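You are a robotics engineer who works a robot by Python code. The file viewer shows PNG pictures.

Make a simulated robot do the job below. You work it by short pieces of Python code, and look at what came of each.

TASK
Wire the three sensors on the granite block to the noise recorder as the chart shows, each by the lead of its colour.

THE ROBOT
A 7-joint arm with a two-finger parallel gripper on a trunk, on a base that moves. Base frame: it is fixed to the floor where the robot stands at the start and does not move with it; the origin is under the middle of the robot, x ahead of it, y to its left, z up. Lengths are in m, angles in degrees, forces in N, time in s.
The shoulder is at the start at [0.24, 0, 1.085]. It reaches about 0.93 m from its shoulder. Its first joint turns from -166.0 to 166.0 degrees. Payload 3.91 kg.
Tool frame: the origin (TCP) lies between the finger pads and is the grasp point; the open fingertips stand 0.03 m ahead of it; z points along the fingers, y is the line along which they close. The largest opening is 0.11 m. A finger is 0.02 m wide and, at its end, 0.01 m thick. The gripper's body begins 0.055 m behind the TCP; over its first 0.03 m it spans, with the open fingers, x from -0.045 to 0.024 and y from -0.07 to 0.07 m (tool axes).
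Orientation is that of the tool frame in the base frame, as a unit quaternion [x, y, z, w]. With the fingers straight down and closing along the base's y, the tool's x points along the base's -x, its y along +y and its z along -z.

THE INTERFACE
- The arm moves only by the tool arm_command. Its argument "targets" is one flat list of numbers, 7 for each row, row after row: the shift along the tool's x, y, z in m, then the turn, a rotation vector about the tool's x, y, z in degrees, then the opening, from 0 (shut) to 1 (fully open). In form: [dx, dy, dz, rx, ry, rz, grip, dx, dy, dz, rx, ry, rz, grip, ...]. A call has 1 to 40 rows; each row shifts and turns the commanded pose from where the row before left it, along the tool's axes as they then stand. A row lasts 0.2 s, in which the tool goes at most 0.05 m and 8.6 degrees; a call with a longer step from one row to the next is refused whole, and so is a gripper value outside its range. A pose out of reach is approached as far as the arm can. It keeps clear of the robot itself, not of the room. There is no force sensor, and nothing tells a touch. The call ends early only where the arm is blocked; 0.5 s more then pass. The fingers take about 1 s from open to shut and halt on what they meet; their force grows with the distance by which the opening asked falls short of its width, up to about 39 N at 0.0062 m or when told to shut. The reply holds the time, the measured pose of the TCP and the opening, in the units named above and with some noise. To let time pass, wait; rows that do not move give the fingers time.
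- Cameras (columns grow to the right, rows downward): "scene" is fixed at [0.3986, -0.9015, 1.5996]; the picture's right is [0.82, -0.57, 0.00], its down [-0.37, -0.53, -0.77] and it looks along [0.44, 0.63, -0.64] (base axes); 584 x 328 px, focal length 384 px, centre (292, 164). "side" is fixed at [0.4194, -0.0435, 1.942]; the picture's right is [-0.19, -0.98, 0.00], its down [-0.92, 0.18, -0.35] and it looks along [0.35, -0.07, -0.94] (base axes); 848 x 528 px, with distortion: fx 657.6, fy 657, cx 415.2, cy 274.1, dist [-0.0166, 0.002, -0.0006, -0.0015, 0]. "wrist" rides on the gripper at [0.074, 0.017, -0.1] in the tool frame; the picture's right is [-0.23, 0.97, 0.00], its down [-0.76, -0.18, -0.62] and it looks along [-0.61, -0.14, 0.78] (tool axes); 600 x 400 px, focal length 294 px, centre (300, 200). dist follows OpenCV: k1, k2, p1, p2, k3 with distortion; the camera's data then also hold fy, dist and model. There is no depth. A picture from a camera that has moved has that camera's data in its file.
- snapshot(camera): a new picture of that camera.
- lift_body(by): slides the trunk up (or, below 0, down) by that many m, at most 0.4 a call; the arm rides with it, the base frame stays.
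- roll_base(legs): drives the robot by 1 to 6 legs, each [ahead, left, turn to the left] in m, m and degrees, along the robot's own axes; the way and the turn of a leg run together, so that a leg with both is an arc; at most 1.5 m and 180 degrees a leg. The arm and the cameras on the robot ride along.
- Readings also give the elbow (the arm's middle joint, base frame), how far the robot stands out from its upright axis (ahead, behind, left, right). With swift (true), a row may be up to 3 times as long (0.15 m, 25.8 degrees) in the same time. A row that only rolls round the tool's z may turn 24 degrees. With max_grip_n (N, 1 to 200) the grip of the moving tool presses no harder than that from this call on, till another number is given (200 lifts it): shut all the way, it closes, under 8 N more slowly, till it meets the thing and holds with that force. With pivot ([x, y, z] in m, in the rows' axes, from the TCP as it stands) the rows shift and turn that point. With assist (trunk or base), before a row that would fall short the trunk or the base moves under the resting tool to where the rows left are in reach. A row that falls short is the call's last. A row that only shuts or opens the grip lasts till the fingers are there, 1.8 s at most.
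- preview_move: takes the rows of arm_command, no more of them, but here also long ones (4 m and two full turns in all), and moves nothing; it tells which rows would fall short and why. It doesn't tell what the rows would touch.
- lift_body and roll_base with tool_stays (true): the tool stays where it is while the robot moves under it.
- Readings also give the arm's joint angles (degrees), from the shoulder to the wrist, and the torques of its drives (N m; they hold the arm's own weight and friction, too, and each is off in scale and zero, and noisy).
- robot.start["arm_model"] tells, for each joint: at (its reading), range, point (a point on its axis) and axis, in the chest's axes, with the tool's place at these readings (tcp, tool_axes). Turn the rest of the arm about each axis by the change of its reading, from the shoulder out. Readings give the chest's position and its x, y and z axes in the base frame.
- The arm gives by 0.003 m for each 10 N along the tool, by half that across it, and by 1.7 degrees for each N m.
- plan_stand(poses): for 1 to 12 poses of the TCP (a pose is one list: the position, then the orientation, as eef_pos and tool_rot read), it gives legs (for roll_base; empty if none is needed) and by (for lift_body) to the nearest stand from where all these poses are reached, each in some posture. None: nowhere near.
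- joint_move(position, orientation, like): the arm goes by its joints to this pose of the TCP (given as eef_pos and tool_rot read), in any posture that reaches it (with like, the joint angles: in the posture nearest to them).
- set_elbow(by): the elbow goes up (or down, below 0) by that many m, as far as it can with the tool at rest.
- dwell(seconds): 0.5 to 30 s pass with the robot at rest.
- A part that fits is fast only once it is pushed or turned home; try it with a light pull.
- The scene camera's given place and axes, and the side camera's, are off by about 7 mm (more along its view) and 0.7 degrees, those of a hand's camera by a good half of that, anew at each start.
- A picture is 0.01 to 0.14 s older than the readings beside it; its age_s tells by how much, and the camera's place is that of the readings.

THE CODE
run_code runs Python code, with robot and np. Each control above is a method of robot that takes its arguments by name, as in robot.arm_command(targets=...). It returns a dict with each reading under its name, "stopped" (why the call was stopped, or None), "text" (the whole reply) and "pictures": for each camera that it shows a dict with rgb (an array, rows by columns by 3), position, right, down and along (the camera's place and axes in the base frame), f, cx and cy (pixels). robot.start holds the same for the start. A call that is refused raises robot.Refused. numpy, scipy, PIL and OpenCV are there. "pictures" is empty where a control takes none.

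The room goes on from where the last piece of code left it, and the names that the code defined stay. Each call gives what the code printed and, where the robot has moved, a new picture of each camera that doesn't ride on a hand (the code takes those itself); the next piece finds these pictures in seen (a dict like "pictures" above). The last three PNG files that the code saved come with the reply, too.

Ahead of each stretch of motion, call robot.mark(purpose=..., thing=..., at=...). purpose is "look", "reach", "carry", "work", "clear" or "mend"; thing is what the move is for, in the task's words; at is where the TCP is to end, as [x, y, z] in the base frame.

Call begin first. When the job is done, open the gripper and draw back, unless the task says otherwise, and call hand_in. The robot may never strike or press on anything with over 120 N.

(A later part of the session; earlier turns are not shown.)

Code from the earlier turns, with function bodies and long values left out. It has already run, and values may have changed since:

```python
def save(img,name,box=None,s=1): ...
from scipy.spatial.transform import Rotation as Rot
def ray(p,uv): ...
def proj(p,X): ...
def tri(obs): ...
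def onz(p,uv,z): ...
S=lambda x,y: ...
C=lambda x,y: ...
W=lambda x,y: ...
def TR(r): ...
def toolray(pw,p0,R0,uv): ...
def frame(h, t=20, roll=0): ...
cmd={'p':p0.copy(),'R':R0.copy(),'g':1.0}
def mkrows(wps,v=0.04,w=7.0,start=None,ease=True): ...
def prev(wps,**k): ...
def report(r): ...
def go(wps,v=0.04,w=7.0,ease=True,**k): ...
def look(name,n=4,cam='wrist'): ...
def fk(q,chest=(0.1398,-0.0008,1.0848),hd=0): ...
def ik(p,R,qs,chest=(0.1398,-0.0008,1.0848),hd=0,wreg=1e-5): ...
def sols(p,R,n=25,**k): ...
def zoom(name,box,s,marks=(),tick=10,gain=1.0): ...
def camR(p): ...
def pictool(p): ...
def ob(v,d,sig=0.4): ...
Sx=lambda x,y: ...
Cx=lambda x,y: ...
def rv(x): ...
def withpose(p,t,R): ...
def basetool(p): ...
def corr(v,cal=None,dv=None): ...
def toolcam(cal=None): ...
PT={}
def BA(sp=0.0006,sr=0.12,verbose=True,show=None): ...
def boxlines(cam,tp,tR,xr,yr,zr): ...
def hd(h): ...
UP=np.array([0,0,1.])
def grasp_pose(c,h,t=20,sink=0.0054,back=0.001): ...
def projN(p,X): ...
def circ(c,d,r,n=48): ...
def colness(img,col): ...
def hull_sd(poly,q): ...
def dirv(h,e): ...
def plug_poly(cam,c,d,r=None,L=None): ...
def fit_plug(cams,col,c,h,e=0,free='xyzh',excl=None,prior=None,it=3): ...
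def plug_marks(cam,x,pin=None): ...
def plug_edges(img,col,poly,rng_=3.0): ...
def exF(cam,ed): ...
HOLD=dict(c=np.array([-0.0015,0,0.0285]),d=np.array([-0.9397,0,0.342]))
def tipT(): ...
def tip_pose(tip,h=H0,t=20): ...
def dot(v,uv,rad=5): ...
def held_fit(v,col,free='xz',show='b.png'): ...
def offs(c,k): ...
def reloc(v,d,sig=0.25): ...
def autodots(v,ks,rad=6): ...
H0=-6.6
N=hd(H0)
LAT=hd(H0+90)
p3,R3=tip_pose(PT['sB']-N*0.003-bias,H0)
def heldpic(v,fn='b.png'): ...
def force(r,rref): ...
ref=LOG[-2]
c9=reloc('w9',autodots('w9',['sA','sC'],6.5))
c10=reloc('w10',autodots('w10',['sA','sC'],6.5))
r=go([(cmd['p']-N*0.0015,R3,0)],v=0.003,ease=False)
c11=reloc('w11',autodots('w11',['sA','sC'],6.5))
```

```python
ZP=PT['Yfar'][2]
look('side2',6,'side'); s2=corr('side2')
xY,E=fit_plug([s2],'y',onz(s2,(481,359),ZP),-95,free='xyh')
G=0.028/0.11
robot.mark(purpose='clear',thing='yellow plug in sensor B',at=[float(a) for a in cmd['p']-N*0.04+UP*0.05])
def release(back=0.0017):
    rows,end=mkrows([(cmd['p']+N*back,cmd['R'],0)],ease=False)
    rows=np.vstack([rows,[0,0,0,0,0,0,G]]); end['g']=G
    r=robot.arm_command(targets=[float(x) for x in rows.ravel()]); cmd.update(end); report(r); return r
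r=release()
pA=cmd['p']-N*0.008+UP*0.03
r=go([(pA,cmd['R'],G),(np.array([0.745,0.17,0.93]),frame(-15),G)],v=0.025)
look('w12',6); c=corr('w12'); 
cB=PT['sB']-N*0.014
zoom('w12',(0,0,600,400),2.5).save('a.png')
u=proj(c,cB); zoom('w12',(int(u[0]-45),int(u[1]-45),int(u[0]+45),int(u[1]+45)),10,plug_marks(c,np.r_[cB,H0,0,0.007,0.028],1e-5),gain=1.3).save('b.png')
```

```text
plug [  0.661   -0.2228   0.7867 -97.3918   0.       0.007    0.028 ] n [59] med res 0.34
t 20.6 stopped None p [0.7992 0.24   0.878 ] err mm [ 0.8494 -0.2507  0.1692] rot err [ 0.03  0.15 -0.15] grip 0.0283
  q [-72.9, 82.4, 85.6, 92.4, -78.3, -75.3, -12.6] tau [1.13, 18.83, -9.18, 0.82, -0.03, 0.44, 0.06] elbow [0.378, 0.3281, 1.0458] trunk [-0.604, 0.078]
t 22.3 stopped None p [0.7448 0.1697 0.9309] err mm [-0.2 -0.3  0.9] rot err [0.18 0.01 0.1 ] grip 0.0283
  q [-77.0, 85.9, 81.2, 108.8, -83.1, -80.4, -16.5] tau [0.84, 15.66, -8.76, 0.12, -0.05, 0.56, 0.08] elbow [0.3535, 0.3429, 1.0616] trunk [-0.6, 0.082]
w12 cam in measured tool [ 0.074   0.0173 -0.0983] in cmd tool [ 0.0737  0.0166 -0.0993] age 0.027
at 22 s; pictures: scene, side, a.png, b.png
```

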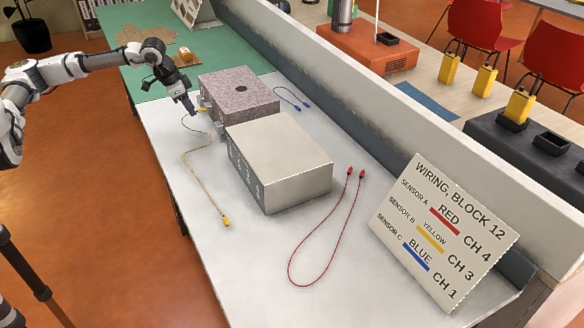

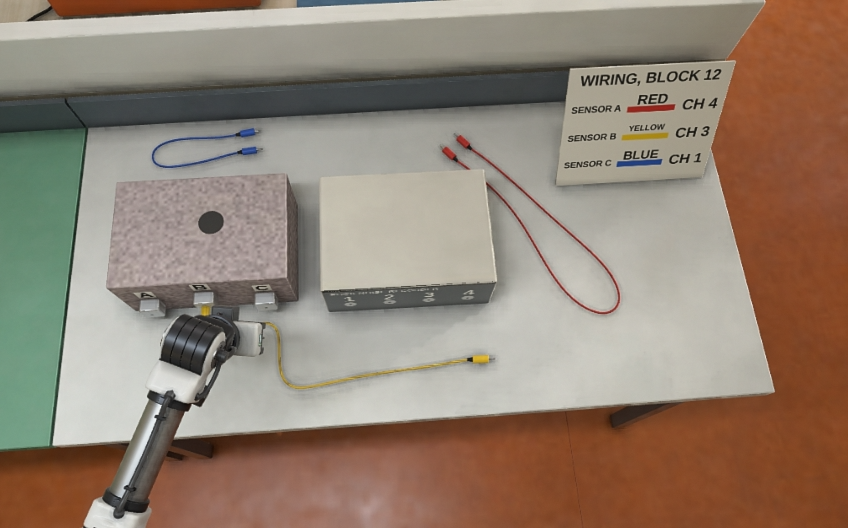

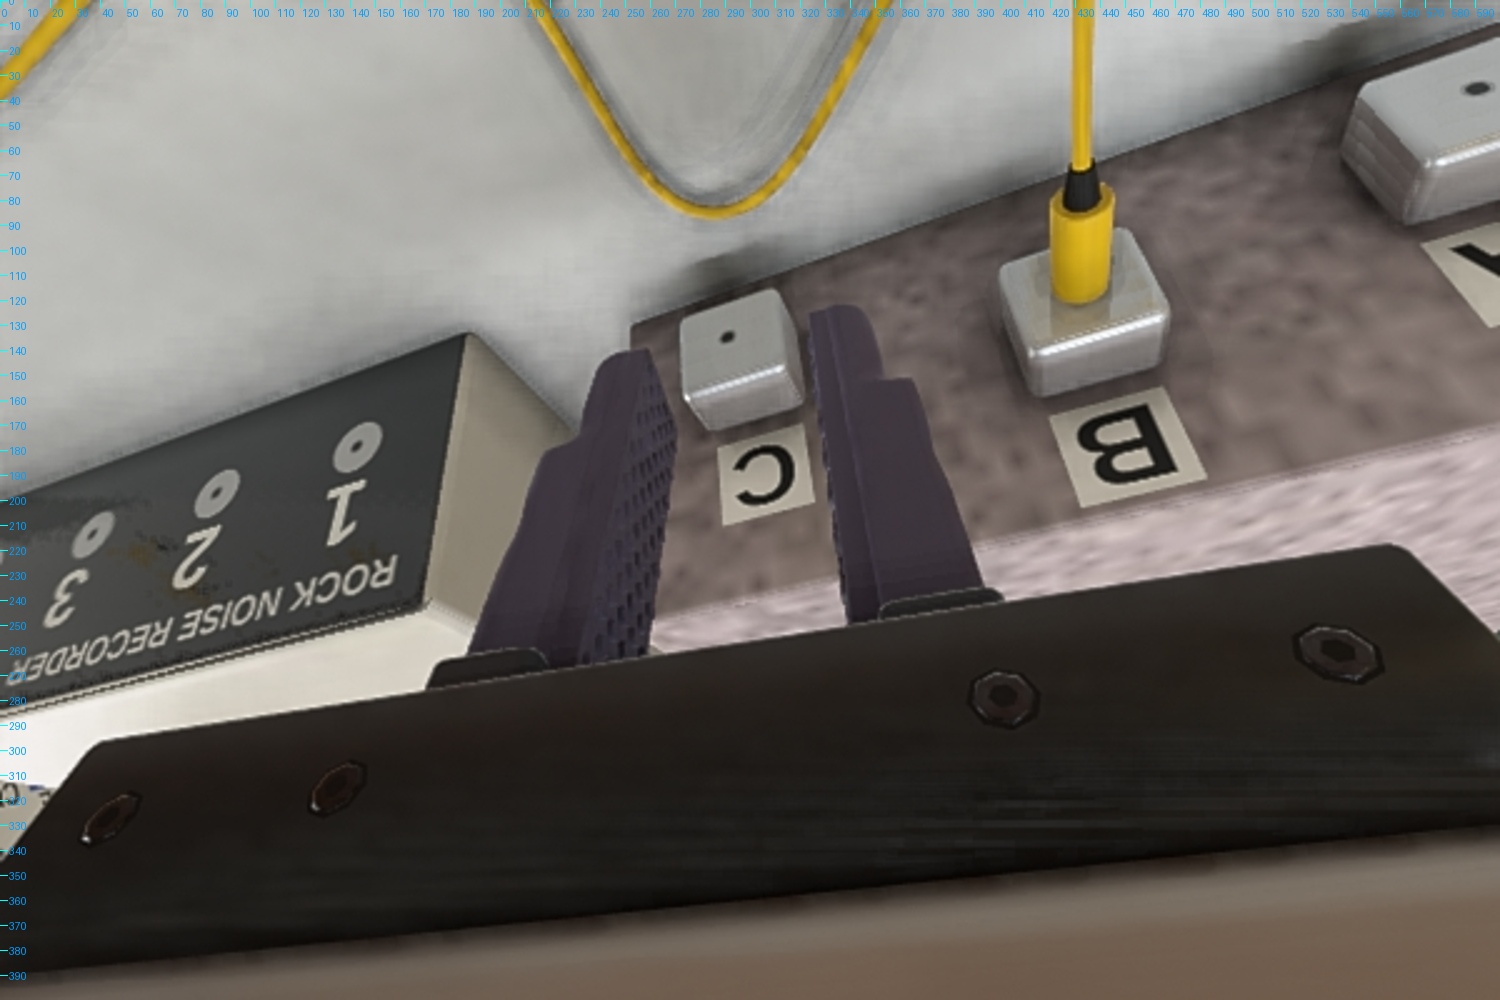

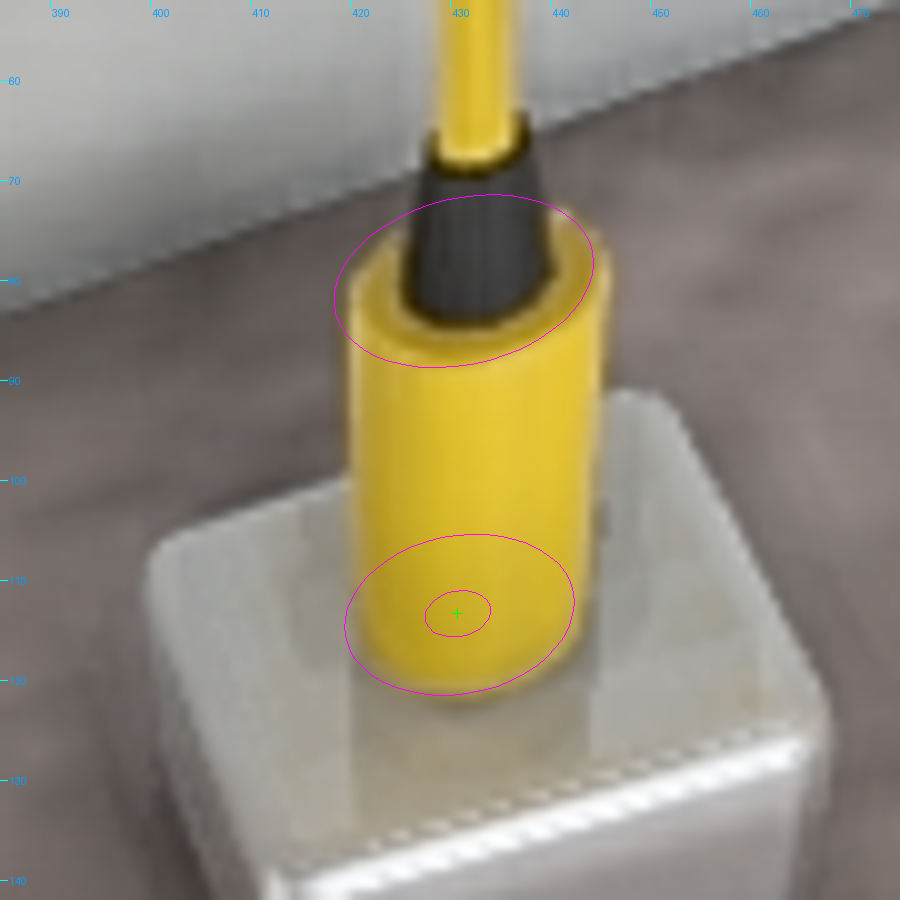

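```python
c=corr('w12'); d={k:dot('w12',proj(c,PT[k]),r_) for k,r_ in [('ch1',4),('ch2',4),('ch3',4),('sC',5),('sA',7)]}; ob('w12',d,0.25)
BA(show=['sA','sB','sC','ch1','ch2','ch3','ch4','Yfar']); ZP=PT['Yfar'][2]
s2=corr('side2'); xY,E=fit_plug([s2],'y',onz(s2,(481,359),ZP),-95,free='xyh')
pg,Rg=grasp_pose(xY[:3],xY[3]+1.5)
robot.mark(purpose='reach',thing='yellow lead, second plug',at=[float(a) for a in pg])
wps=[(np.array([0.67,-0.1,0.9]),frame(-72),G),(pg+UP*0.035-hd(xY[3])*0.004,Rg,G)]
r=go(wps,v=0.04,w=7.5)
look('w13',6); c=corr('w13'); x,E=fit_plug([c],'y',xY[:3],xY[3],free='xyh'); x2,E=fit_plug([c],'y',x[:3],x[3],free='xyzhe')
zoom('w13',(200,0,520,260),4.5,plug_marks(c,x)+[proj(c,PT['ch4'])],gain=1.2).save('a.png')
```

```text
cost 45.302694194264745 dof 115
wrist [ 2.2995 -0.0403  7.9458] [-0.4245 -0.0739  0.0227] sd [0.3 1.1 1.2] [0.13 0.11 0.08]
side [ 0.1893  0.0241 -2.119 ] [-0.1694  0.5377 -0.4755] sd [4.3 4.5 2.1] [0.22 0.2  0.11]
scene [2.8938 1.7915 0.6719] [-0.465   0.3169 -0.3418] sd [4.4 4.1 4.7] [0.19 0.21 0.19]
finger 0.009639922707572834 0.030642299200332547 0.0009591142995645775 sd 0.0017508442720242723
w0 [ 0.32 -0.01 -0.08] [ 0.   -0.05 -0.01]
w1 [-0.19 -0.05 -0.01] [-0.02  0.01 -0.06]
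w12 [-0.2  -0.44  0.04] [-0.02  0.01 -0.04]
w2 [ 0.38 -0.05  0.38] [-0.01  0.03  0.05]
w3 [-0.52 -0.14 -0.2 ] [ 0.    0.01 -0.01]
w4 [-0.04  0.5  -0.44] [0.02 0.04 0.03]
w5 [0.25 0.22 0.32] [ 0.02 -0.02  0.03]
sA [0.8356 0.3364 0.8288] [1.4 0.7 1.9]
sB [0.8242 0.2372 0.8506] [1.  0.5 1.7]
sC [0.8128 0.1375 0.8284] [0.9 0.5 1.7]
ch1 [ 0.7935 -0.0099  0.8236] [0.6 0.6 1.6]
ch2 [ 0.7849 -0.0794  0.8236] [0.6 0.7 1.6]
ch3 [ 0.7765 -0.1491  0.8236] [0.6 0.8 1.6]
ch4 [ 0.7679 -0.2188  0.8237] [0.5 0.8 1.6]
Yfar [ 0.7031 -0.2312  0.7868] [0.4 0.7 1.6]
finger resid [-0.3   0.05  0.   -0.    0.1   0.05 -0.   -0.05  0.   -0.1   0.3  -0.15 -0.1   0.05]
plug [  0.661   -0.2227   0.7868 -97.3743   0.       0.007    0.028 ] n [59] med res 0.29
t 25.1 stopped None p [ 0.6631 -0.2064  0.8467] err mm [ 0.3836  0.8862 -1.7556] rot err [-0.09 -0.37  0.01] grip 0.0283
  q [-39.6, 78.7, 89.5, 113.7, -87.3, -76.4, 22.9] tau [1.19, 14.24, -8.7, 1.48, -0.11, 0.59, 0.01] elbow [0.5359, 0.1979, 1.0138] trunk [-0.6, 0.082]
w13 cam in measured tool [ 0.0713  0.0175 -0.1009] in cmd tool [ 0.0728  0.0173 -0.0997] age 0.031
plug [  0.6623  -0.2219   0.7868 -98.6489   0.       0.007    0.028 ] n [161] med res 0.16
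plug [  0.6625  -0.2213   0.7878 -98.8399  -3.5287   0.007    0.028 ] n [159] med res 0.12
at 25 s; pictures: scene, side, a.png
```

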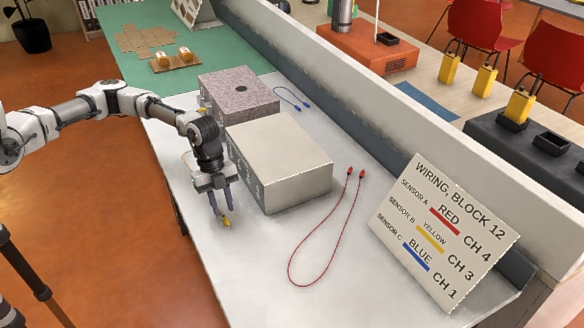

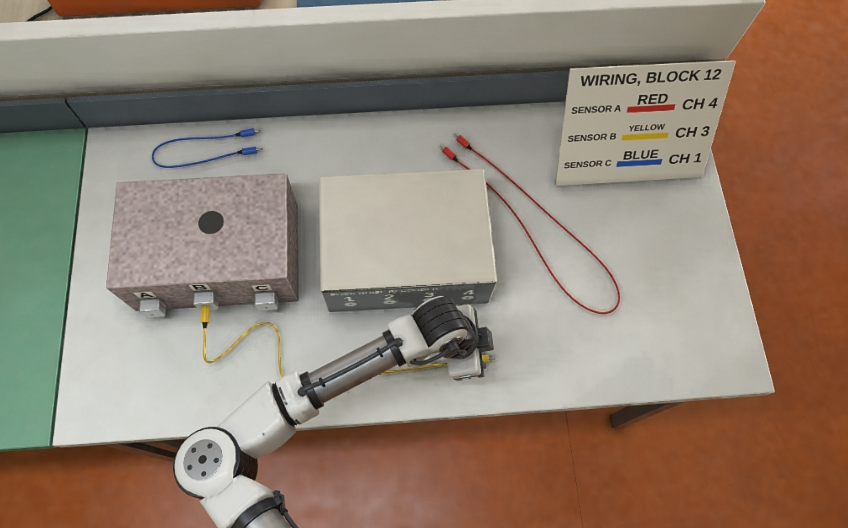

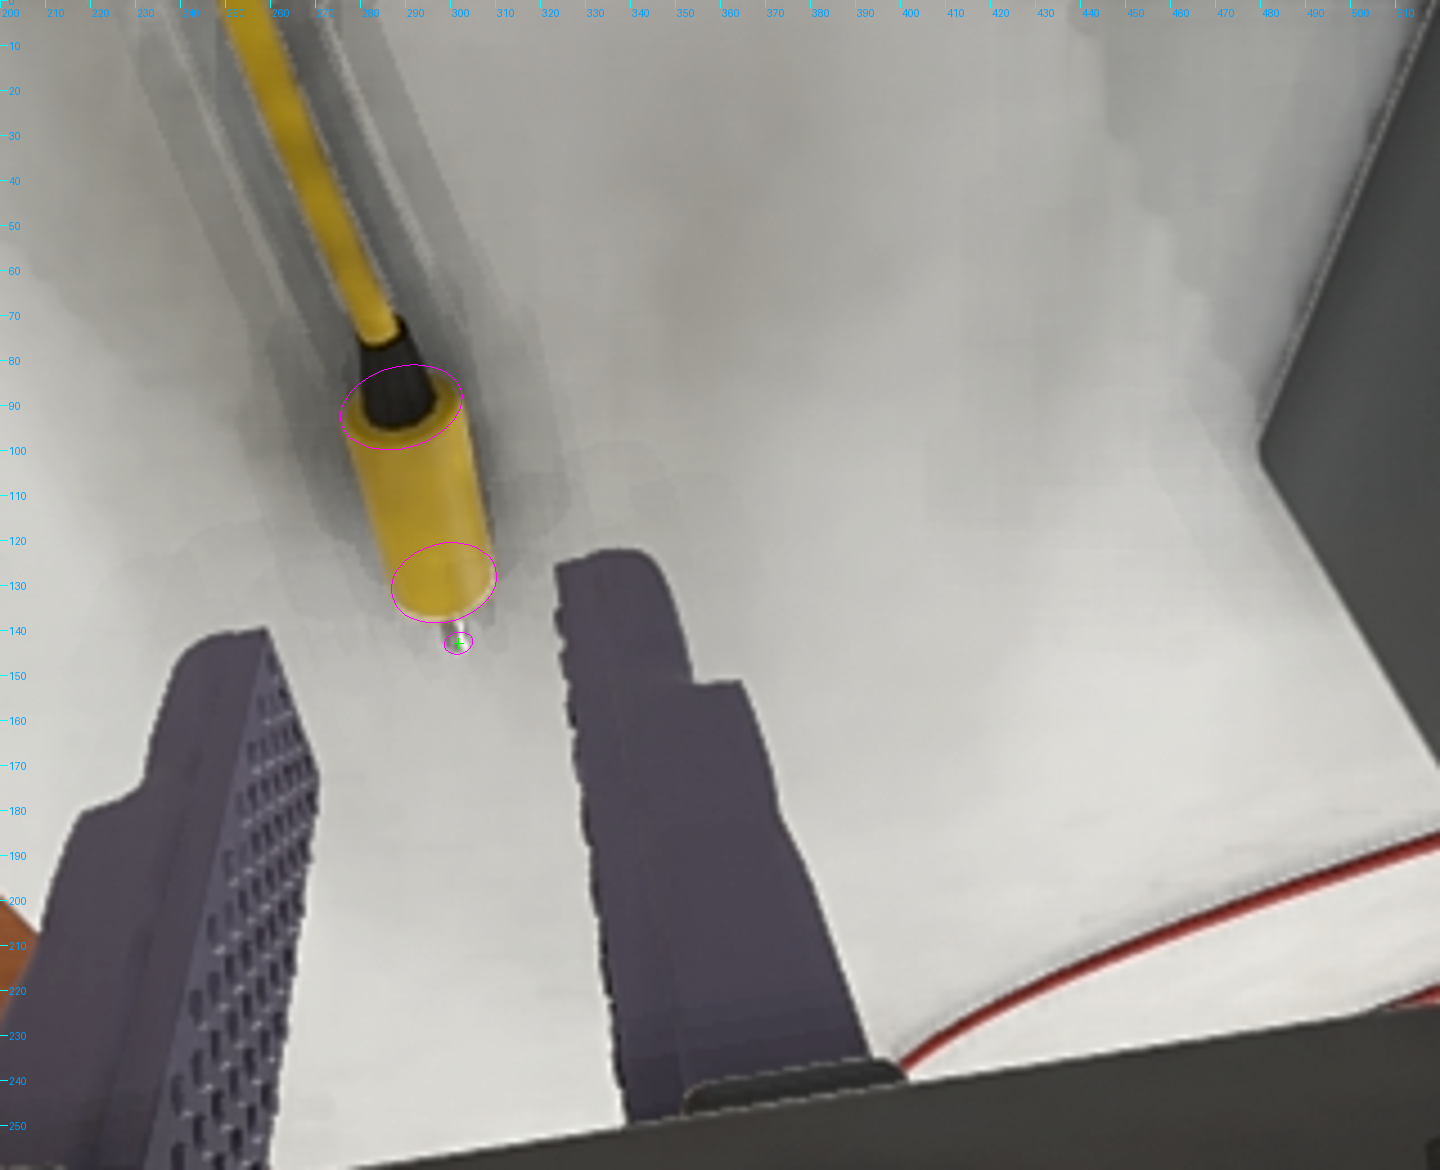

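```python
def grab(c,h,bias=np.zeros(3),t=20):
    pg,Rg=grasp_pose(c,h,t,sink=0.0057); pg=pg-bias
    rows,end=mkrows([(pg,Rg,cmd['g'])],v=0.013)
    rows=np.vstack([rows,[0,0,0,0,0,0,cmd['g']],[0,0,0,0,0,0,0]]); end['g']=0.0
    r=robot.arm_command(targets=[float(x) for x in rows.ravel()]); cmd.update(end); report(r); return r
b=c['tp']-cmd['p']; print(b)
cY2=x[:3].copy(); hY2=x[3]
r=grab(cY2,hY2,b*0.5)
look('w14',6); c=corr('w14')
x,E=fit_plug([c],'y',cY2,hY2,free='xyh',excl=exF); print('in tool',c['tR'].T@(x[:3]-c['tp']),c['tR'].T@dirv(x[3],x[4]))
held_fit('w3','y','xyzhe'); held_fit('w14','y','xyzhe'); heldpic('w14')
```

```text
[ 0.0004  0.0001 -0.0011]
t 27.2 stopped None p [ 0.6641 -0.2117  0.8152] err mm [ 0.3095 -1.1077  1.4869] rot err [-0.03 -0.1   0.1 ] grip 0.0121
  q [-38.9, 77.0, 92.8, 111.7, -85.6, -74.2, 26.8] tau [0.78, 15.07, -8.7, 1.78, -0.22, 0.48, 0.05] elbow [0.5363, 0.1917, 1.0038] trunk [-0.6, 0.082]
w14 cam in measured tool [ 0.0745  0.017  -0.0993] in cmd tool [ 0.073   0.0171 -0.1003] age 0.018
plug [  0.6626  -0.2228   0.7868 -98.4226   0.       0.007    0.028 ] n [94] med res 0.16
in tool [-0.0014 -0.      0.0301] [-0.9399  0.0018  0.3414]
plug [ 0.011   0.     -0.0267 -0.834  -1.5773  0.007   0.028 ] n [91] med res 0.13
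held c [-0.0012  0.      0.0289] h,e [-0.834  -1.5773] tip [-0.0253 -0.0004  0.0384] prev tip [-0.0255  0.0002  0.0375]
plug [ 0.0116 -0.0001 -0.0278 -0.2787 -0.9349  0.007   0.028 ] n [93] med res 0.1
held c [-0.0014 -0.0001  0.0301] h,e [-0.2787 -0.9349] tip [-0.0257 -0.0002  0.0394] prev tip [-0.0255  0.0002  0.0375]
at 27 s; pictures: scene, side, b.png
```

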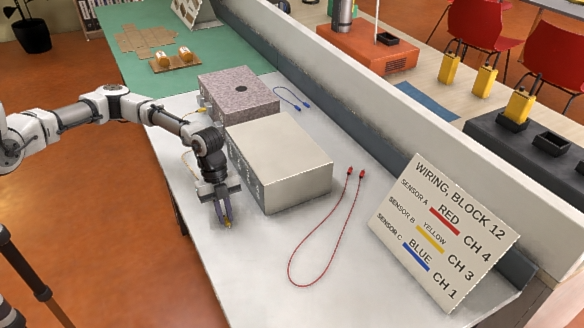

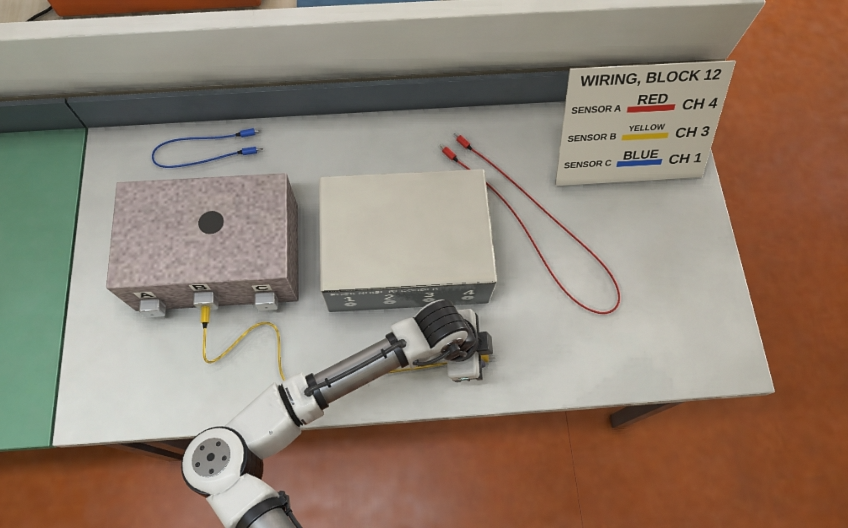

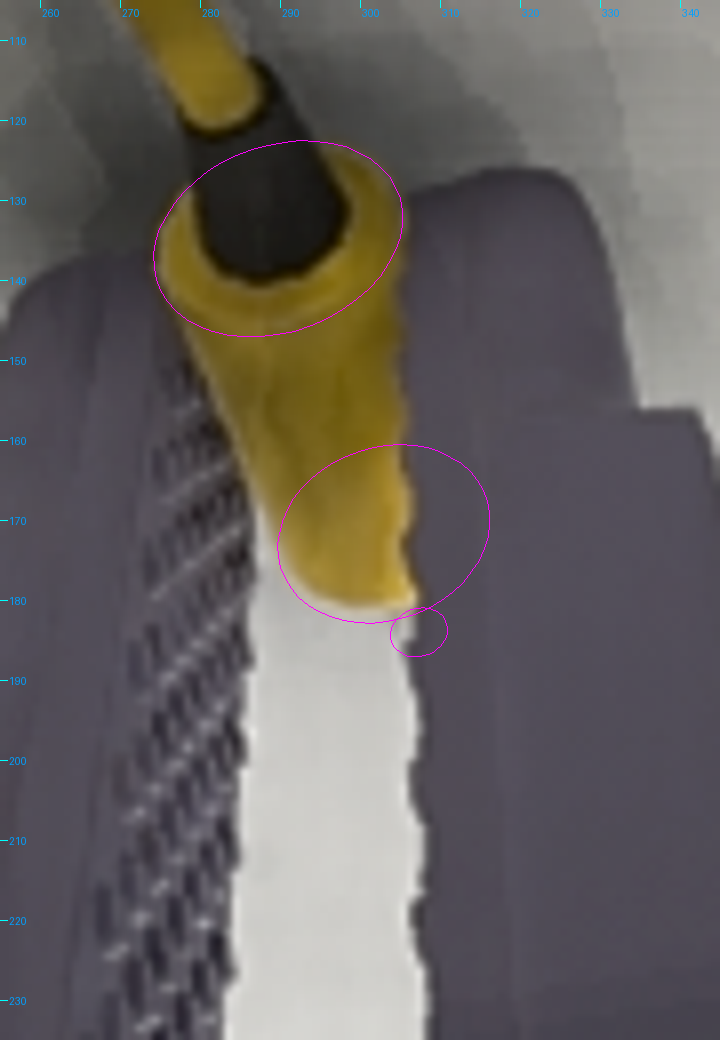

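```python
def set_hold(v,col):
    x,cam,Rl,E=held_fit(v,col,'xyzhe'); d=Rl.T@dirv(x[3],x[4]); HOLD['c']=Rl.T@x[:3]; HOLD['d']=d; return x
set_hold('w14','y')
H0=-6.9; N=hd(H0); LAT=hd(H0+90)
p2,R2=tip_pose(PT['ch3']-N*0.012+LAT*0.007,H0); print(p2)
wps=[(cmd['p']+[0,0.004,0.035],frame(-93),0),(p2-N*0.035-LAT*0.005+UP*0.008,frame(-15),0),(p2,R2,0)]
prev(wps)
robot.mark(purpose='carry',thing='yellow lead, second plug to channel 3',at=[float(a) for a in tip_pose(PT['ch3']+N*0.012,H0)[0]])
r=go(wps,v=0.02,w=7)
look('w15',6); c=corr('w15'); zoom('w15',(0,0,600,400),2.5,[proj(c,PT[k]) for k in ['ch1','ch2','ch3','ch4']]).save('a.png'); heldpic('w15')
```

```text
plug [ 0.0116 -0.0001 -0.0278 -0.2787 -0.9349  0.007   0.028 ] n [93] med res 0.1
held c [-0.0014 -0.0001  0.0301] h,e [-0.2787 -0.9349] tip [-0.0257 -0.0002  0.0394] prev tip [-0.0255  0.0002  0.0375]
[ 0.728  -0.1361  0.8519]
15 every row is in reach
t 30.9 stopped None p [ 0.7266 -0.1368  0.8516] err mm [-1.4393 -0.7423 -0.2712] rot err [ 0.04 -0.08  0.04] grip 0.0121
  q [-41.5, 79.2, 89.5, 116.4, -62.0, -87.5, -67.1] tau [0.82, 15.12, -8.95, 1.39, 0.22, 0.23, 0.02] elbow [0.5261, 0.2096, 1.0167] trunk [-0.6, 0.082]
w15 cam in measured tool [ 0.0713  0.0171 -0.1   ] in cmd tool [ 0.0727  0.016  -0.1001] age 0.041
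at 31 s; pictures: scene, side, a.png, b.png
```

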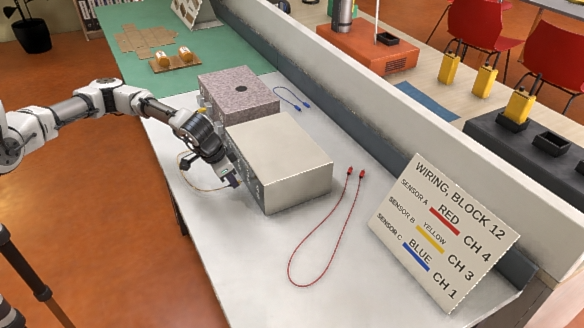

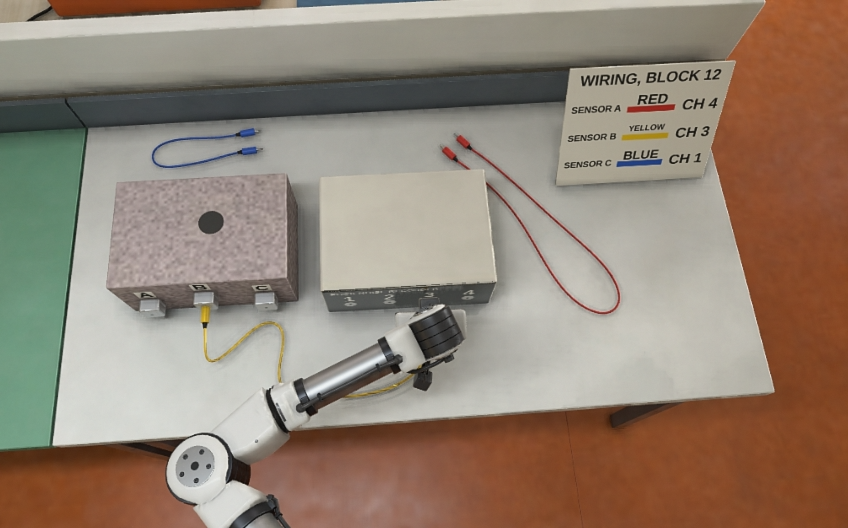

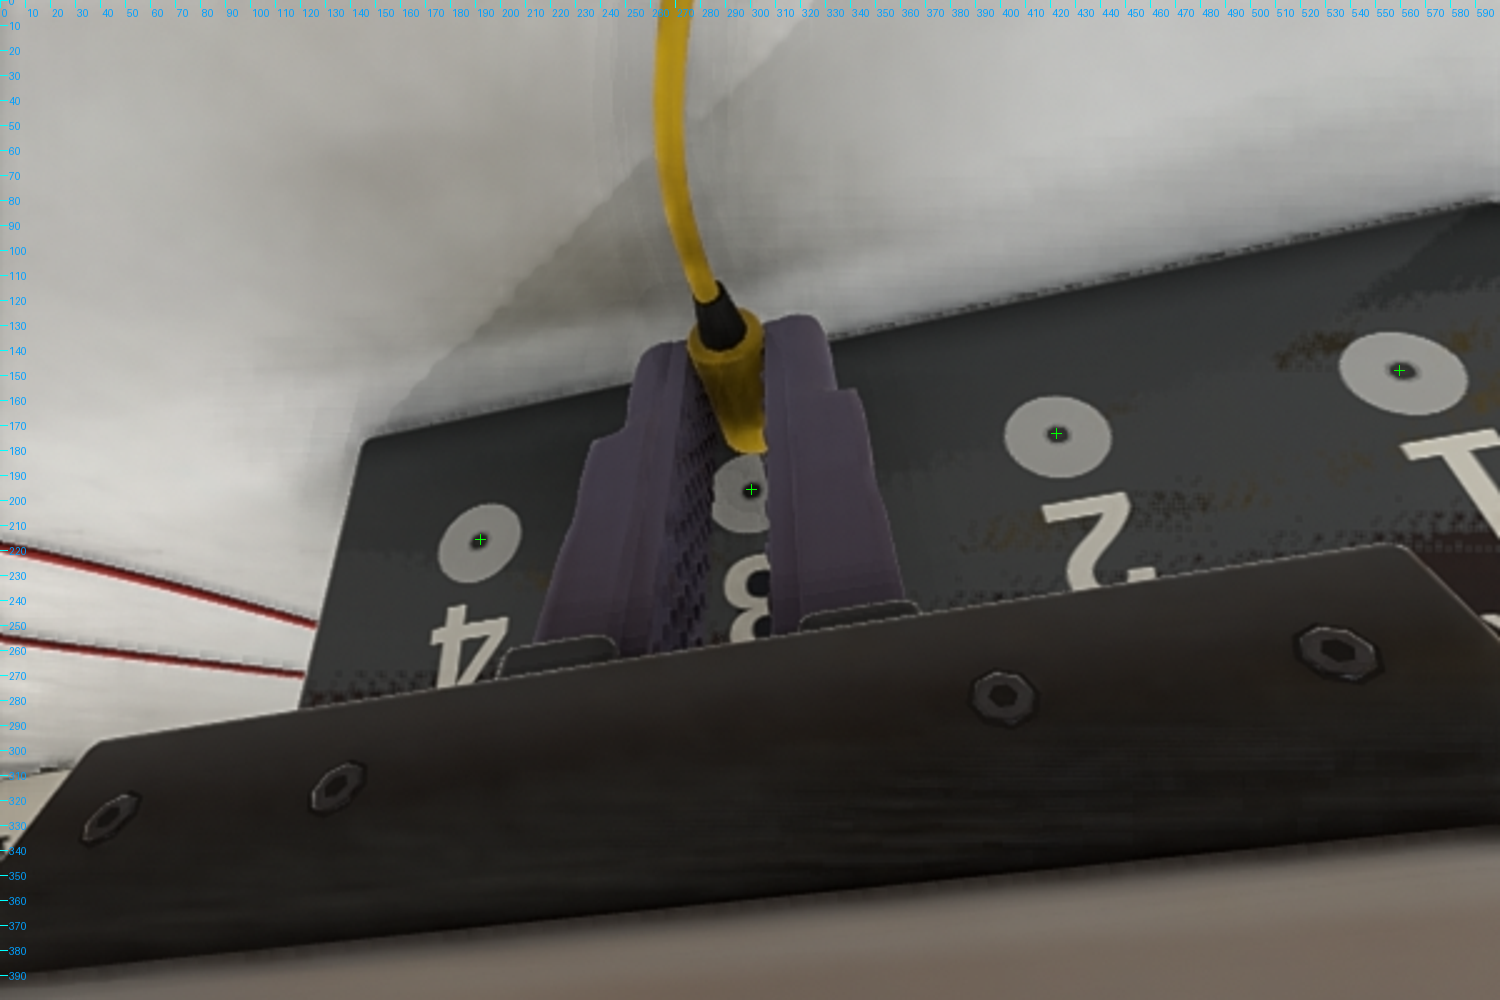

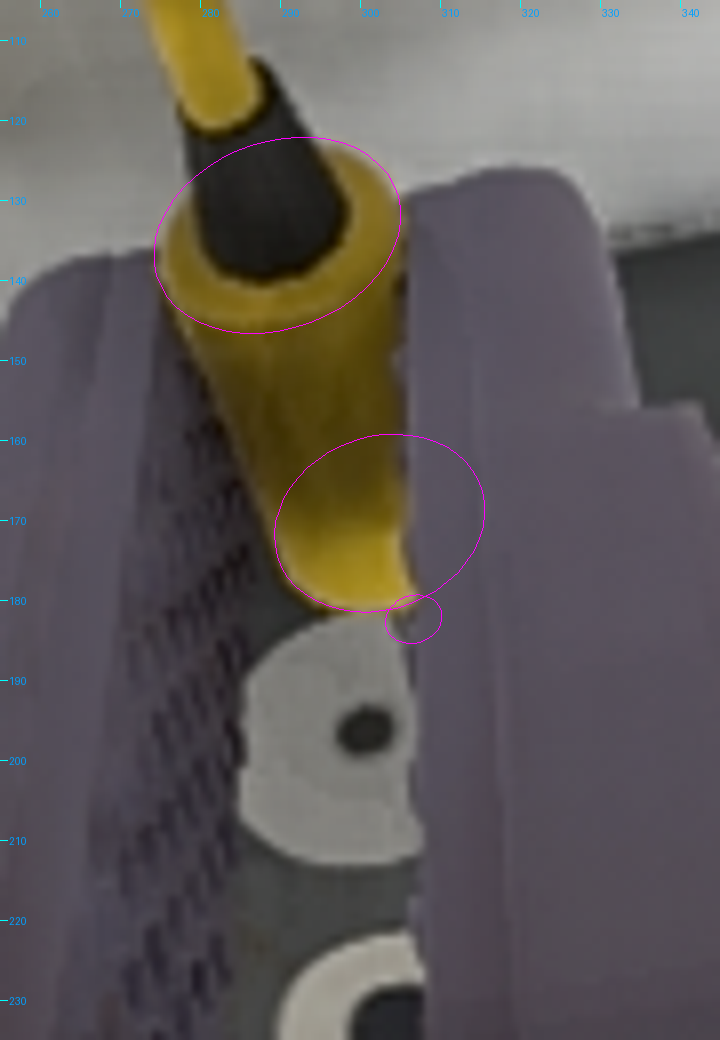

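```python
d={k:dot('w15',proj(c,PT[k]),r_) for k,r_ in [('ch1',8),('ch2',7),('ch3',5.5),('ch4',6)]}; ob('w15',d,0.25)
BA(show=['ch1','ch2','ch3','ch4','Yfar']); print(np.degrees(np.arctan2(*(PT['ch1']-PT['ch4'])[:2])))
set_hold('w14','y'); c=corr('w15'); e=offs(c,'ch3')
cnt=[100]
def check(k,refs,rad=7):
    cnt[0]+=1; v='w%d'%cnt[0]; look(v,6); c=reloc(v,autodots(v,refs,rad)); e=offs(c,k); print(v,'tool-cmd',((c['tp']-cmd['p'])*1e3).round(2)); return v,c,e
r=go([(cmd['p']+e-N*0.003,cmd['R'],0)],v=0.005); ref=r
v,c,e=check('ch3',['ch1','ch2','ch4'])
def start_in(e,gain=0.7):
    side=(e-N*(e@N))*gain; a=e@N; p=cmd['p']+side
    return go([(p+N*max(a-0.001,0.0005),cmd['R'],0),(p+N*(a+0.006),cmd['R'],0)],v=0.0028,ease=False)
if np.linalg.norm(e-N*(e@N))<0.002:
    robot.mark(purpose='work',thing='push the yellow plug into channel 3',at=[float(a) for a in cmd['p']+N*0.015])
    r=start_in(e); force(r,ref); v,c,e=check('ch3',['ch1','ch2','ch4']); heldpic(v)
```

```text
cost 46.275488017827044 dof 123
wrist [ 2.3454 -0.1793  8.1522] [-0.4217 -0.0916  0.0278] sd [0.3 1.  1. ] [0.13 0.09 0.07]
side [-0.2044  0.0262 -1.7787] [-0.1738  0.5561 -0.4726] sd [4.2 4.5 2. ] [0.22 0.2  0.1 ]
scene [2.9121 1.7987 0.9049] [-0.4683  0.3115 -0.3346] sd [4.4 4.  4.7] [0.19 0.21 0.18]
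finger 0.009636838533065706 0.030867935047360084 0.0009523125911037962 sd 0.001529567626121598
w0 [ 0.32  0.04 -0.02] [ 0.01 -0.06  0.  ]
w1 [-0.18 -0.05  0.  ] [-0.02  0.01 -0.06]
w12 [-0.25 -0.43  0.1 ] [-0.03  0.01 -0.04]
w15 [ 0.11  0.03 -0.39] [ 0.02  0.01 -0.02]
w2 [ 0.35 -0.05  0.44] [-0.    0.02  0.04]
w3 [-0.51 -0.19 -0.11] [ 0.    0.   -0.01]
w4 [-0.08  0.51 -0.37] [0.01 0.03 0.03]
w5 [0.23 0.16 0.36] [ 0.02 -0.02  0.02]
ch1 [ 0.7934 -0.0098  0.8236] [0.5 0.5 1.3]
ch2 [ 0.7849 -0.0793  0.8236] [0.5 0.5 1.3]
ch3 [ 0.7764 -0.1491  0.8236] [0.5 0.5 1.3]
ch4 [ 0.7678 -0.2188  0.8236] [0.4 0.6 1.3]
Yfar [ 0.7031 -0.2312  0.7868] [0.4 0.6 1.4]
finger resid [-0.3   0.1   0.   -0.    0.1   0.05 -0.   -0.05  0.   -0.1   0.35 -0.15 -0.15  0.05]
6.971696252076976
plug [ 0.0116 -0.     -0.028  -0.309  -1.0583  0.007   0.028 ] n [93] med res 0.1
held c [-0.0014 -0.      0.0303] h,e [-0.309  -1.0583] tip [-0.0256 -0.0002  0.0396] prev tip [-0.0257 -0.0002  0.0394]
to hole: along 12.25 lat -6.14 up 0.67 mm
t 32.0 stopped None p [ 0.7368 -0.1443  0.853 ] err mm [ 0.3197 -1.0388  0.4634] rot err [ 0.04 -0.08  0.04] grip 0.0121
  q [-39.9, 79.2, 89.0, 114.3, -62.2, -87.4, -66.5] tau [0.84, 15.68, -8.77, 1.41, 0.32, 0.25, 0.0] elbow [0.5325, 0.2013, 1.0156] trunk [-0.6, 0.082]
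w101 cam in measured tool [ 0.074   0.0173 -0.1004] in cmd tool [ 0.0736  0.0161 -0.1006] age 0.026
reloc [ 0.22 -0.03 -0.  ] [-0.   -0.   -0.06] res [-0.06  0.02  0.1  -0.   -0.04 -0.02]
to hole: along 2.39 lat -0.04 up -0.92 mm
w101 tool-cmd [ 0.17 -0.83  0.42]
t 33.1 stopped None p [ 0.7441 -0.1447  0.8523] err mm [-0.7018 -0.402   0.4066] rot err [0.06 0.26 0.04] grip 0.0121
  q [-39.3, 79.1, 88.8, 112.8, -62.4, -87.2, -65.6] tau [0.91, 15.99, -9.31, 0.58, 0.99, 0.69, 0.02] elbow [0.5386, 0.197, 1.0181] trunk [-0.6, 0.082]
push force along 3.7 lat -0.6 up -0.6
w102 cam in measured tool [ 0.0735  0.0163 -0.0989] in cmd tool [ 0.0735  0.0157 -0.0999] age 0.028
reloc [-0.64  0.04  0.42] [ 0.01 -0.   -0.02] res [ 0.    0.02  0.04 -0.02 -0.06 -0.  ]
to hole: along -4.40 lat 0.05 up 0.15 mm
w102 tool-cmd [-1.27 -0.72  0.21]
at 33 s; pictures: scene, side, b.png
```

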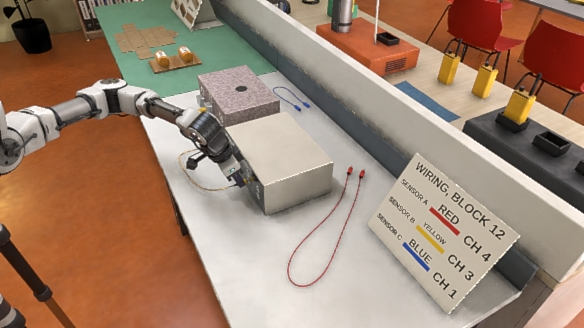

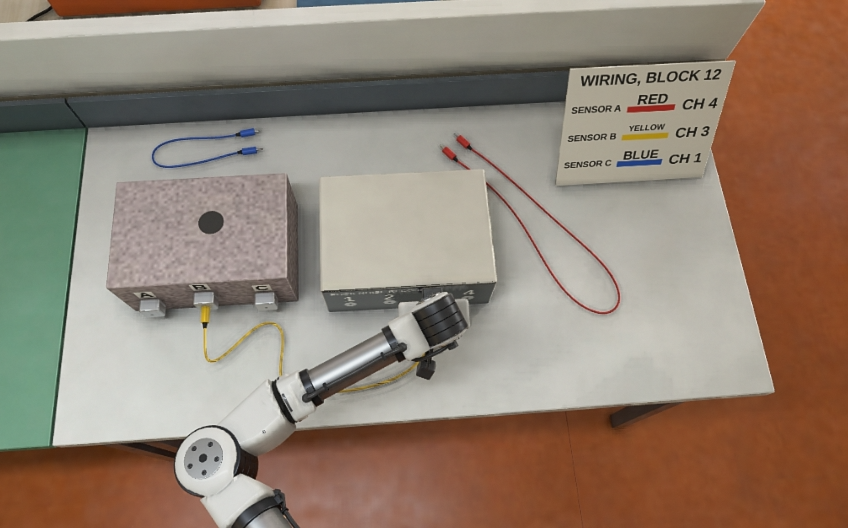

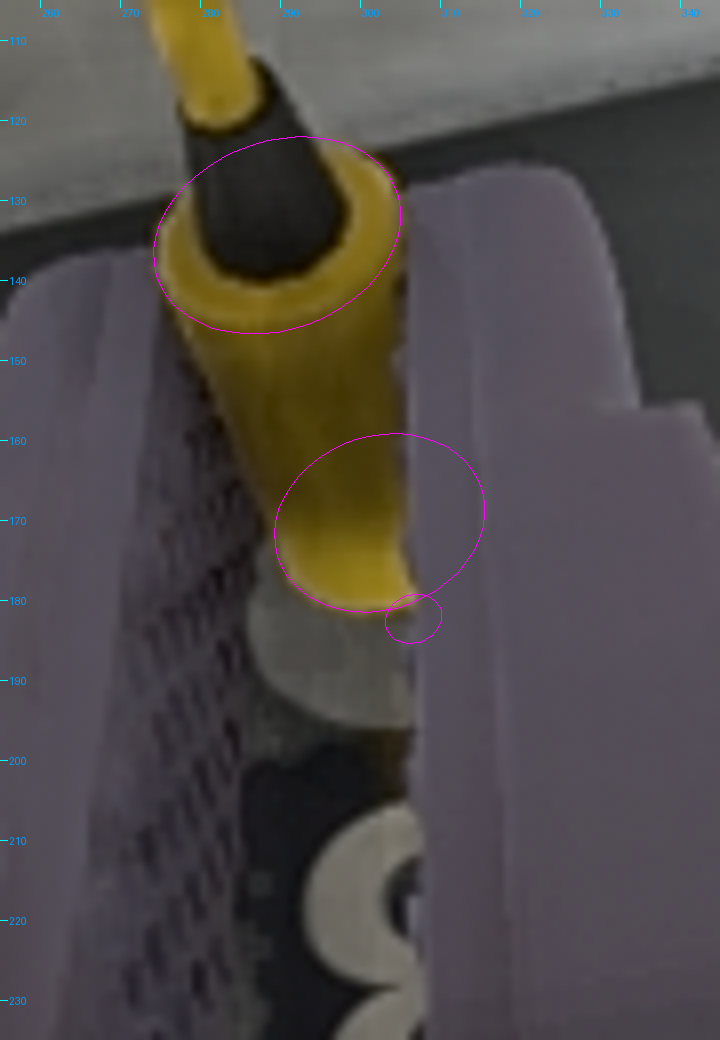

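```python
def push_home(e,extra=0.0035):
    return go([(cmd['p']+N*(0.0116+e@N+extra),cmd['R'],0)],v=0.0028,ease=False)
r=push_home(e); force(r,ref); v,c,e=check('ch3',['ch2','ch4']); heldpic(v)
```

```text
t 34.2 stopped None p [ 0.7516 -0.1465  0.8518] err mm [-3.8217 -0.9169 -0.0934] rot err [0.2  0.72 0.06] grip 0.0121
  q [-38.4, 79.2, 88.4, 110.8, -63.0, -87.1, -64.3] tau [0.78, 17.45, -10.89, -1.82, 2.53, 1.53, 0.02] elbow [0.538, 0.1917, 1.0195] trunk [-0.6, 0.082]
push force along 11.8 lat -1.0 up -0.8
w103 cam in measured tool [ 0.074   0.0181 -0.1005] in cmd tool [ 0.0762  0.0165 -0.1026] age 0.03
reloc [ 0.03 -0.07  0.69] [ 0.01 -0.01 -0.01] res [ 0.02  0.02 -0.03  0.01]
to hole: along -11.89 lat 0.12 up 0.18 mm
w103 tool-cmd [-4.2  -0.47  0.53]
at 34 s; pictures: scene, side, b.png
```

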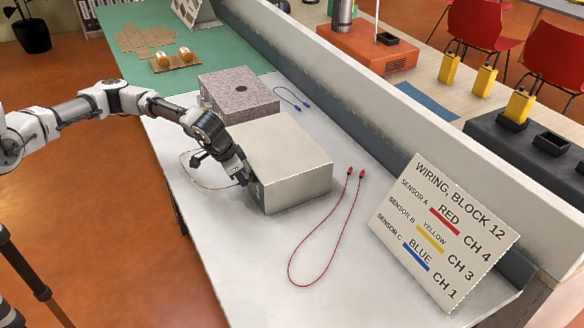

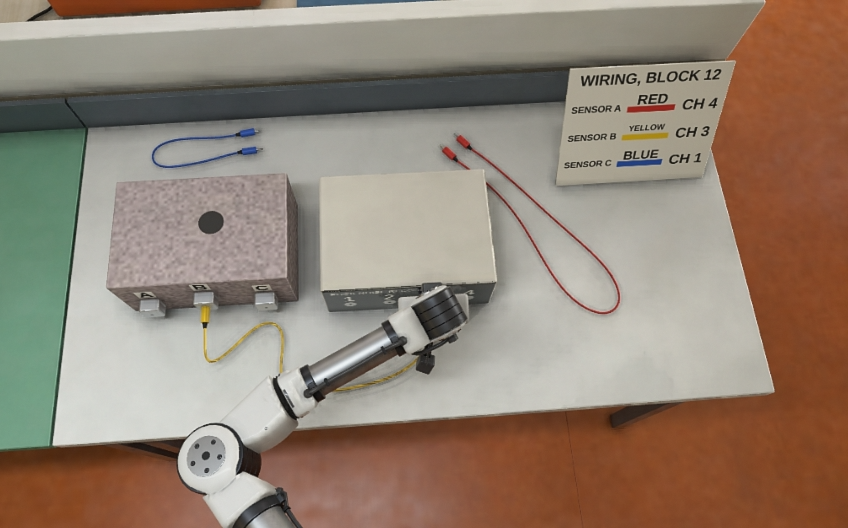

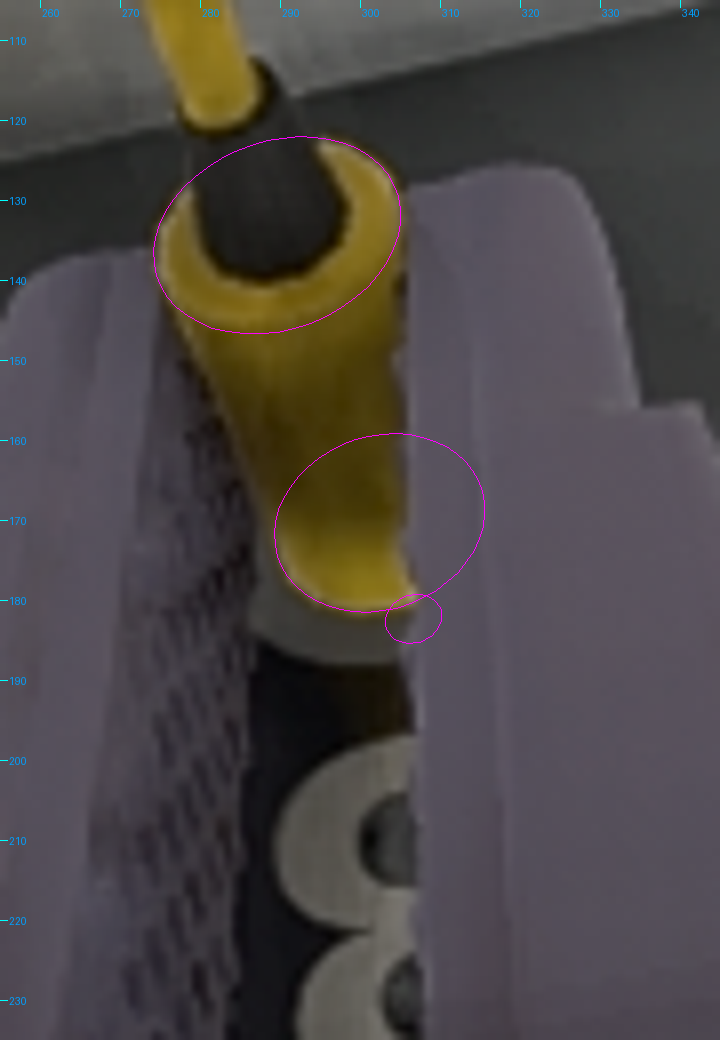

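```python
def pull_test(c,k,refs):
    back=-(c['tp']-cmd['p'])@N+0.0021
    r=go([(cmd['p']-N*back,cmd['R'],0)],v=0.0035,ease=False); force(r,ref); return check(k,refs)
v,c,e=pull_test(c,'ch3',['ch2','ch4'])
look('side3',6,'side'); look('scene3',6,'scene'); s3=corr('side3'); sc3=corr('scene3')
ZP=PT['Yfar'][2]
xB,E=fit_plug([s3],'b',PT['Bnear'],-90,free='xyh'); xBf,E=fit_plug([s3],'b',PT['Bfar'],-90,free='xyh')
xRr,E=fit_plug([s3],'r',PT['Rr'],31,free='xyh'); xRl,E=fit_plug([s3],'r',PT['Rl'],31,free='xyh')
ZT=ZP-0.007
bl,bm=onz(s3,(86,127),ZT),onz(s3,(400,112),ZT); print('partition foot',bl,bm)
nn=hd(-6.9)
for uv in [(250,93),(250,38),(250,14)]:
    o,d=ray(s3,uv); print(uv,o+d*((bl-o)@nn)/(d@nn))
cw=corr('w0')
for uv in [(988,10),(350,97),(1040,55),(325,145)]: print('leg',onz(cw,np.array(uv)/2,0.02))
print('edge',onz(s3,(52,445),ZT),onz(s3,(773,393),ZT))
cab=[(238,134),(210,137.5),(180,139),(160,144),(152,155),(156,164),(170,167),(195,163),(220,156),(239,152)]
X=np.array([onz(s3,u,ZT+0.002) for u in cab]); print('blue len',np.linalg.norm(np.diff(X,axis=0),axis=1).sum())
cab=[(469,147),(490,163),(520,188),(560,225),(595,255),(614,278),(620,298),(613,310),(600,314),(582,306),(560,285),(540,255),(525,225),(505,200),(487,183),(456,159)]
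X=np.array([onz(s3,u,ZT+0.002) for u in cab]); print('red len',np.linalg.norm(np.diff(X,axis=0),axis=1).sum(),X)
pg,Rg=grasp_pose(xB[:3],xB[3])
print(robot.plan_stand(poses=[[float(a) for a in list(pg)+list(Rot.from_matrix(Rg).as_quat())]]))
for dx in [0.24,0.27,0.30]:
  for dy in [0,0.1]:
    ch=(0.14+dx,dy,1.085); q,e_=ik(pg,Rg,np.array([-35,85,85,60,-85,-70,40.]),chest=ch); print(dx,dy,q.round(0),round(e_,4),fk(q,ch)[2][3])
```

```text
t 34.9 stopped None p [ 0.7518 -0.1445  0.8518] err mm [ 2.5492  0.3363 -0.0934] rot err [-0.06 -0.19 -0.09] grip 0.0121
  q [-38.9, 78.9, 88.5, 111.7, -61.9, -86.8, -64.9] tau [0.18, 14.83, -7.89, 2.76, -0.63, -0.36, 0.0] elbow [0.54, 0.1928, 1.017] trunk [-0.6, 0.082]
push force along -5.2 lat 0.8 up 0.4
w104 cam in measured tool [ 0.0744  0.0154 -0.1008] in cmd tool [ 0.0725  0.0163 -0.0996] age 0.031
reloc [-0.29 -0.8  -0.04] [ 0.01  0.   -0.04] res [-0.01  0.03 -0.03 -0.03]
to hole: along -11.92 lat 0.06 up 0.12 mm
w104 tool-cmd [ 1.54 -0.99 -0.05]
plug [  1.1647   0.142    0.7869 -93.3141   0.       0.007    0.028 ] n [54] med res 0.51
plug [  1.2085   0.141    0.7869 -87.6201   0.       0.007    0.028 ] n [53] med res 0.4
plug [ 1.1087 -0.2869  0.7869 33.1834  0.      0.007   0.028 ] n [52] med res 0.37
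plug [ 1.0869 -0.253   0.7867 31.0284  0.      0.007   0.028 ] n [53] med res 0.42
partition foot [1.2851 0.4676 0.7798] [ 1.2059 -0.1736  0.7798]
(250, 93) [1.2426 0.1157 0.8658]
(250, 38) [1.2385 0.0819 1.0198]
(250, 14) [1.237  0.0694 1.0768]
leg [0.6816 0.4621 0.02  ]
leg [ 0.553  -0.6875  0.02  ]
leg [0.7762 0.5659 0.02  ]
leg [ 0.6205 -0.7781  0.02  ]
edge [0.6493 0.5337 0.7798] [ 0.5049 -0.7274  0.7798]
blue len 0.37949101466391133
red len 0.9131269704508785 [[ 1.097  -0.2969  0.7818]
 [ 1.053  -0.3307  0.7818]
 [ 0.987  -0.3769  0.7818]
 [ 0.8941 -0.4344  0.7818]
 [ 0.8207 -0.4843  0.7818]
 [ 0.7687 -0.5068  0.7818]
 [ 0.7281 -0.5064  0.7818]
 [ 0.7078 -0.4866  0.7818]
 [ 0.7047 -0.4604  0.7818]
 [ 0.7259 -0.4316  0.7818]
 [ 0.7737 -0.4019  0.7818]
 [ 0.8398 -0.38    0.7818]
 [ 0.9064 -0.367   0.7818]
 [ 0.9663 -0.3412  0.7818]
 [ 1.0096 -0.3146  0.7818]
 [ 1.0743 -0.265   0.7818]]
{'stopped': None, 'text': 'legs: [[0.375, 0.075, 0.0]]\nby: 0.0', 'legs': [[0.375, 0.075, 0.0]], 'by': 0.0, 'pictures': {}}
0.24 0 [ -24.   83.   87.   11. -105.  -89.  107.] 0.0047 [0.822  0.1111 1.046 ]
0.24 0.1 [-29.  80.  80.  37. -96. -86.  86.] 0.0 [0.8088 0.2395 1.028 ]
0.27 0 [-39.  80.  80.  40. -96. -89.  93.] 0.0 [0.8096 0.194  1.0265]
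0.27 0.1 [-37.  79.  82.  53. -96. -85.  79.] 0.0 [0.8134 0.2856 1.0193]
0.3 0 [-47.  79.  83.  54. -96. -88.  87.] 0.0 [0.8082 0.2335 1.0187]
0.3 0.1 [-43.  78.  84.  65. -96. -84.  74.] 0.0 [0.8203 0.3175 1.0145]
at 35 s; pictures: scene, side
```

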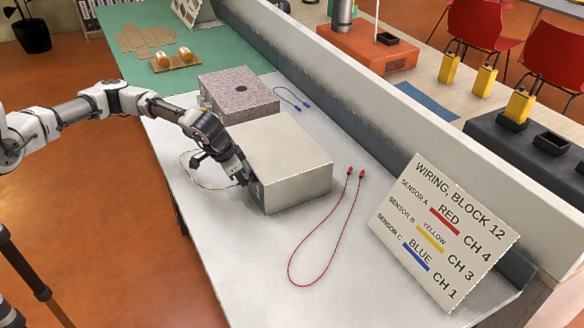

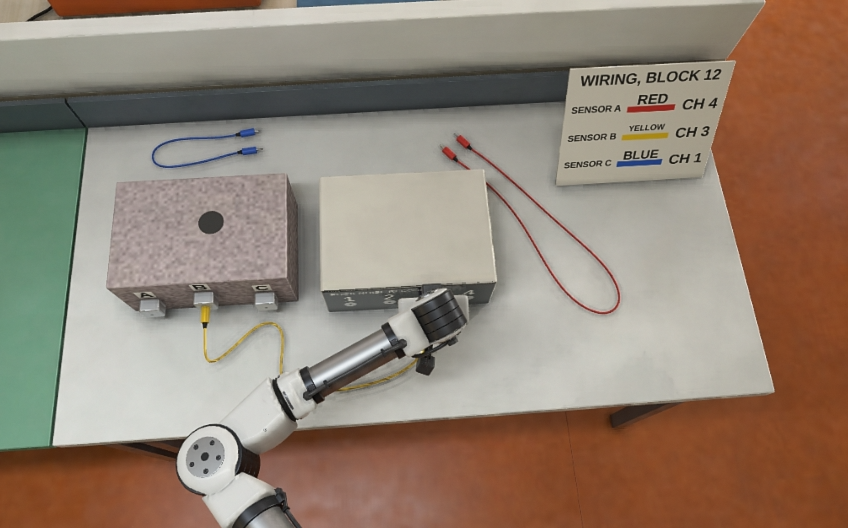

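```python
robot.mark(purpose='clear',thing='yellow plug in channel 3',at=[float(a) for a in cmd['p']-N*0.01+UP*0.04])
r=release()
pgB,RgB=grasp_pose(xB[:3],xB[3])
wps=[(cmd['p']-N*0.012+UP*0.035,cmd['R'],G),(np.array([0.735,-0.09,0.99]),frame(-25),G),(np.array([0.86,0.165,1.0]),RgB,G)]
prev(wps)
robot.mark(purpose='reach',thing='blue lead, first plug',at=[float(a) for a in pgB])
r=go(wps,v=0.038,w=7.5)
```

```text
t 35.8 stopped None p [ 0.7517 -0.1445  0.8518] err mm [ 0.7615  0.5406 -0.0934] rot err [-0.03 -0.07 -0.21] grip 0.0281
  q [-38.8, 79.7, 88.9, 111.5, -62.6, -86.3, -65.1] tau [1.03, 15.91, -8.88, 1.12, 0.21, 0.22, 0.04] elbow [0.538, 0.1957, 1.0197] trunk [-0.6, 0.082]
15 every row is in reach
t 39.3 stopped None p [0.8594 0.1656 1.0006] err mm [-0.6  0.6  0.6] rot err [-0.2   0.08  0.01] grip 0.0281
  q [-45.6, 88.5, 67.3, 53.7, -95.9, -105.5, 81.9] tau [0.14, 22.61, -6.43, 2.16, -0.34, 0.29, 0.02] elbow [0.5153, 0.2335, 1.0959] trunk [-0.6, 0.082]
at 39 s; pictures: scene, side
```

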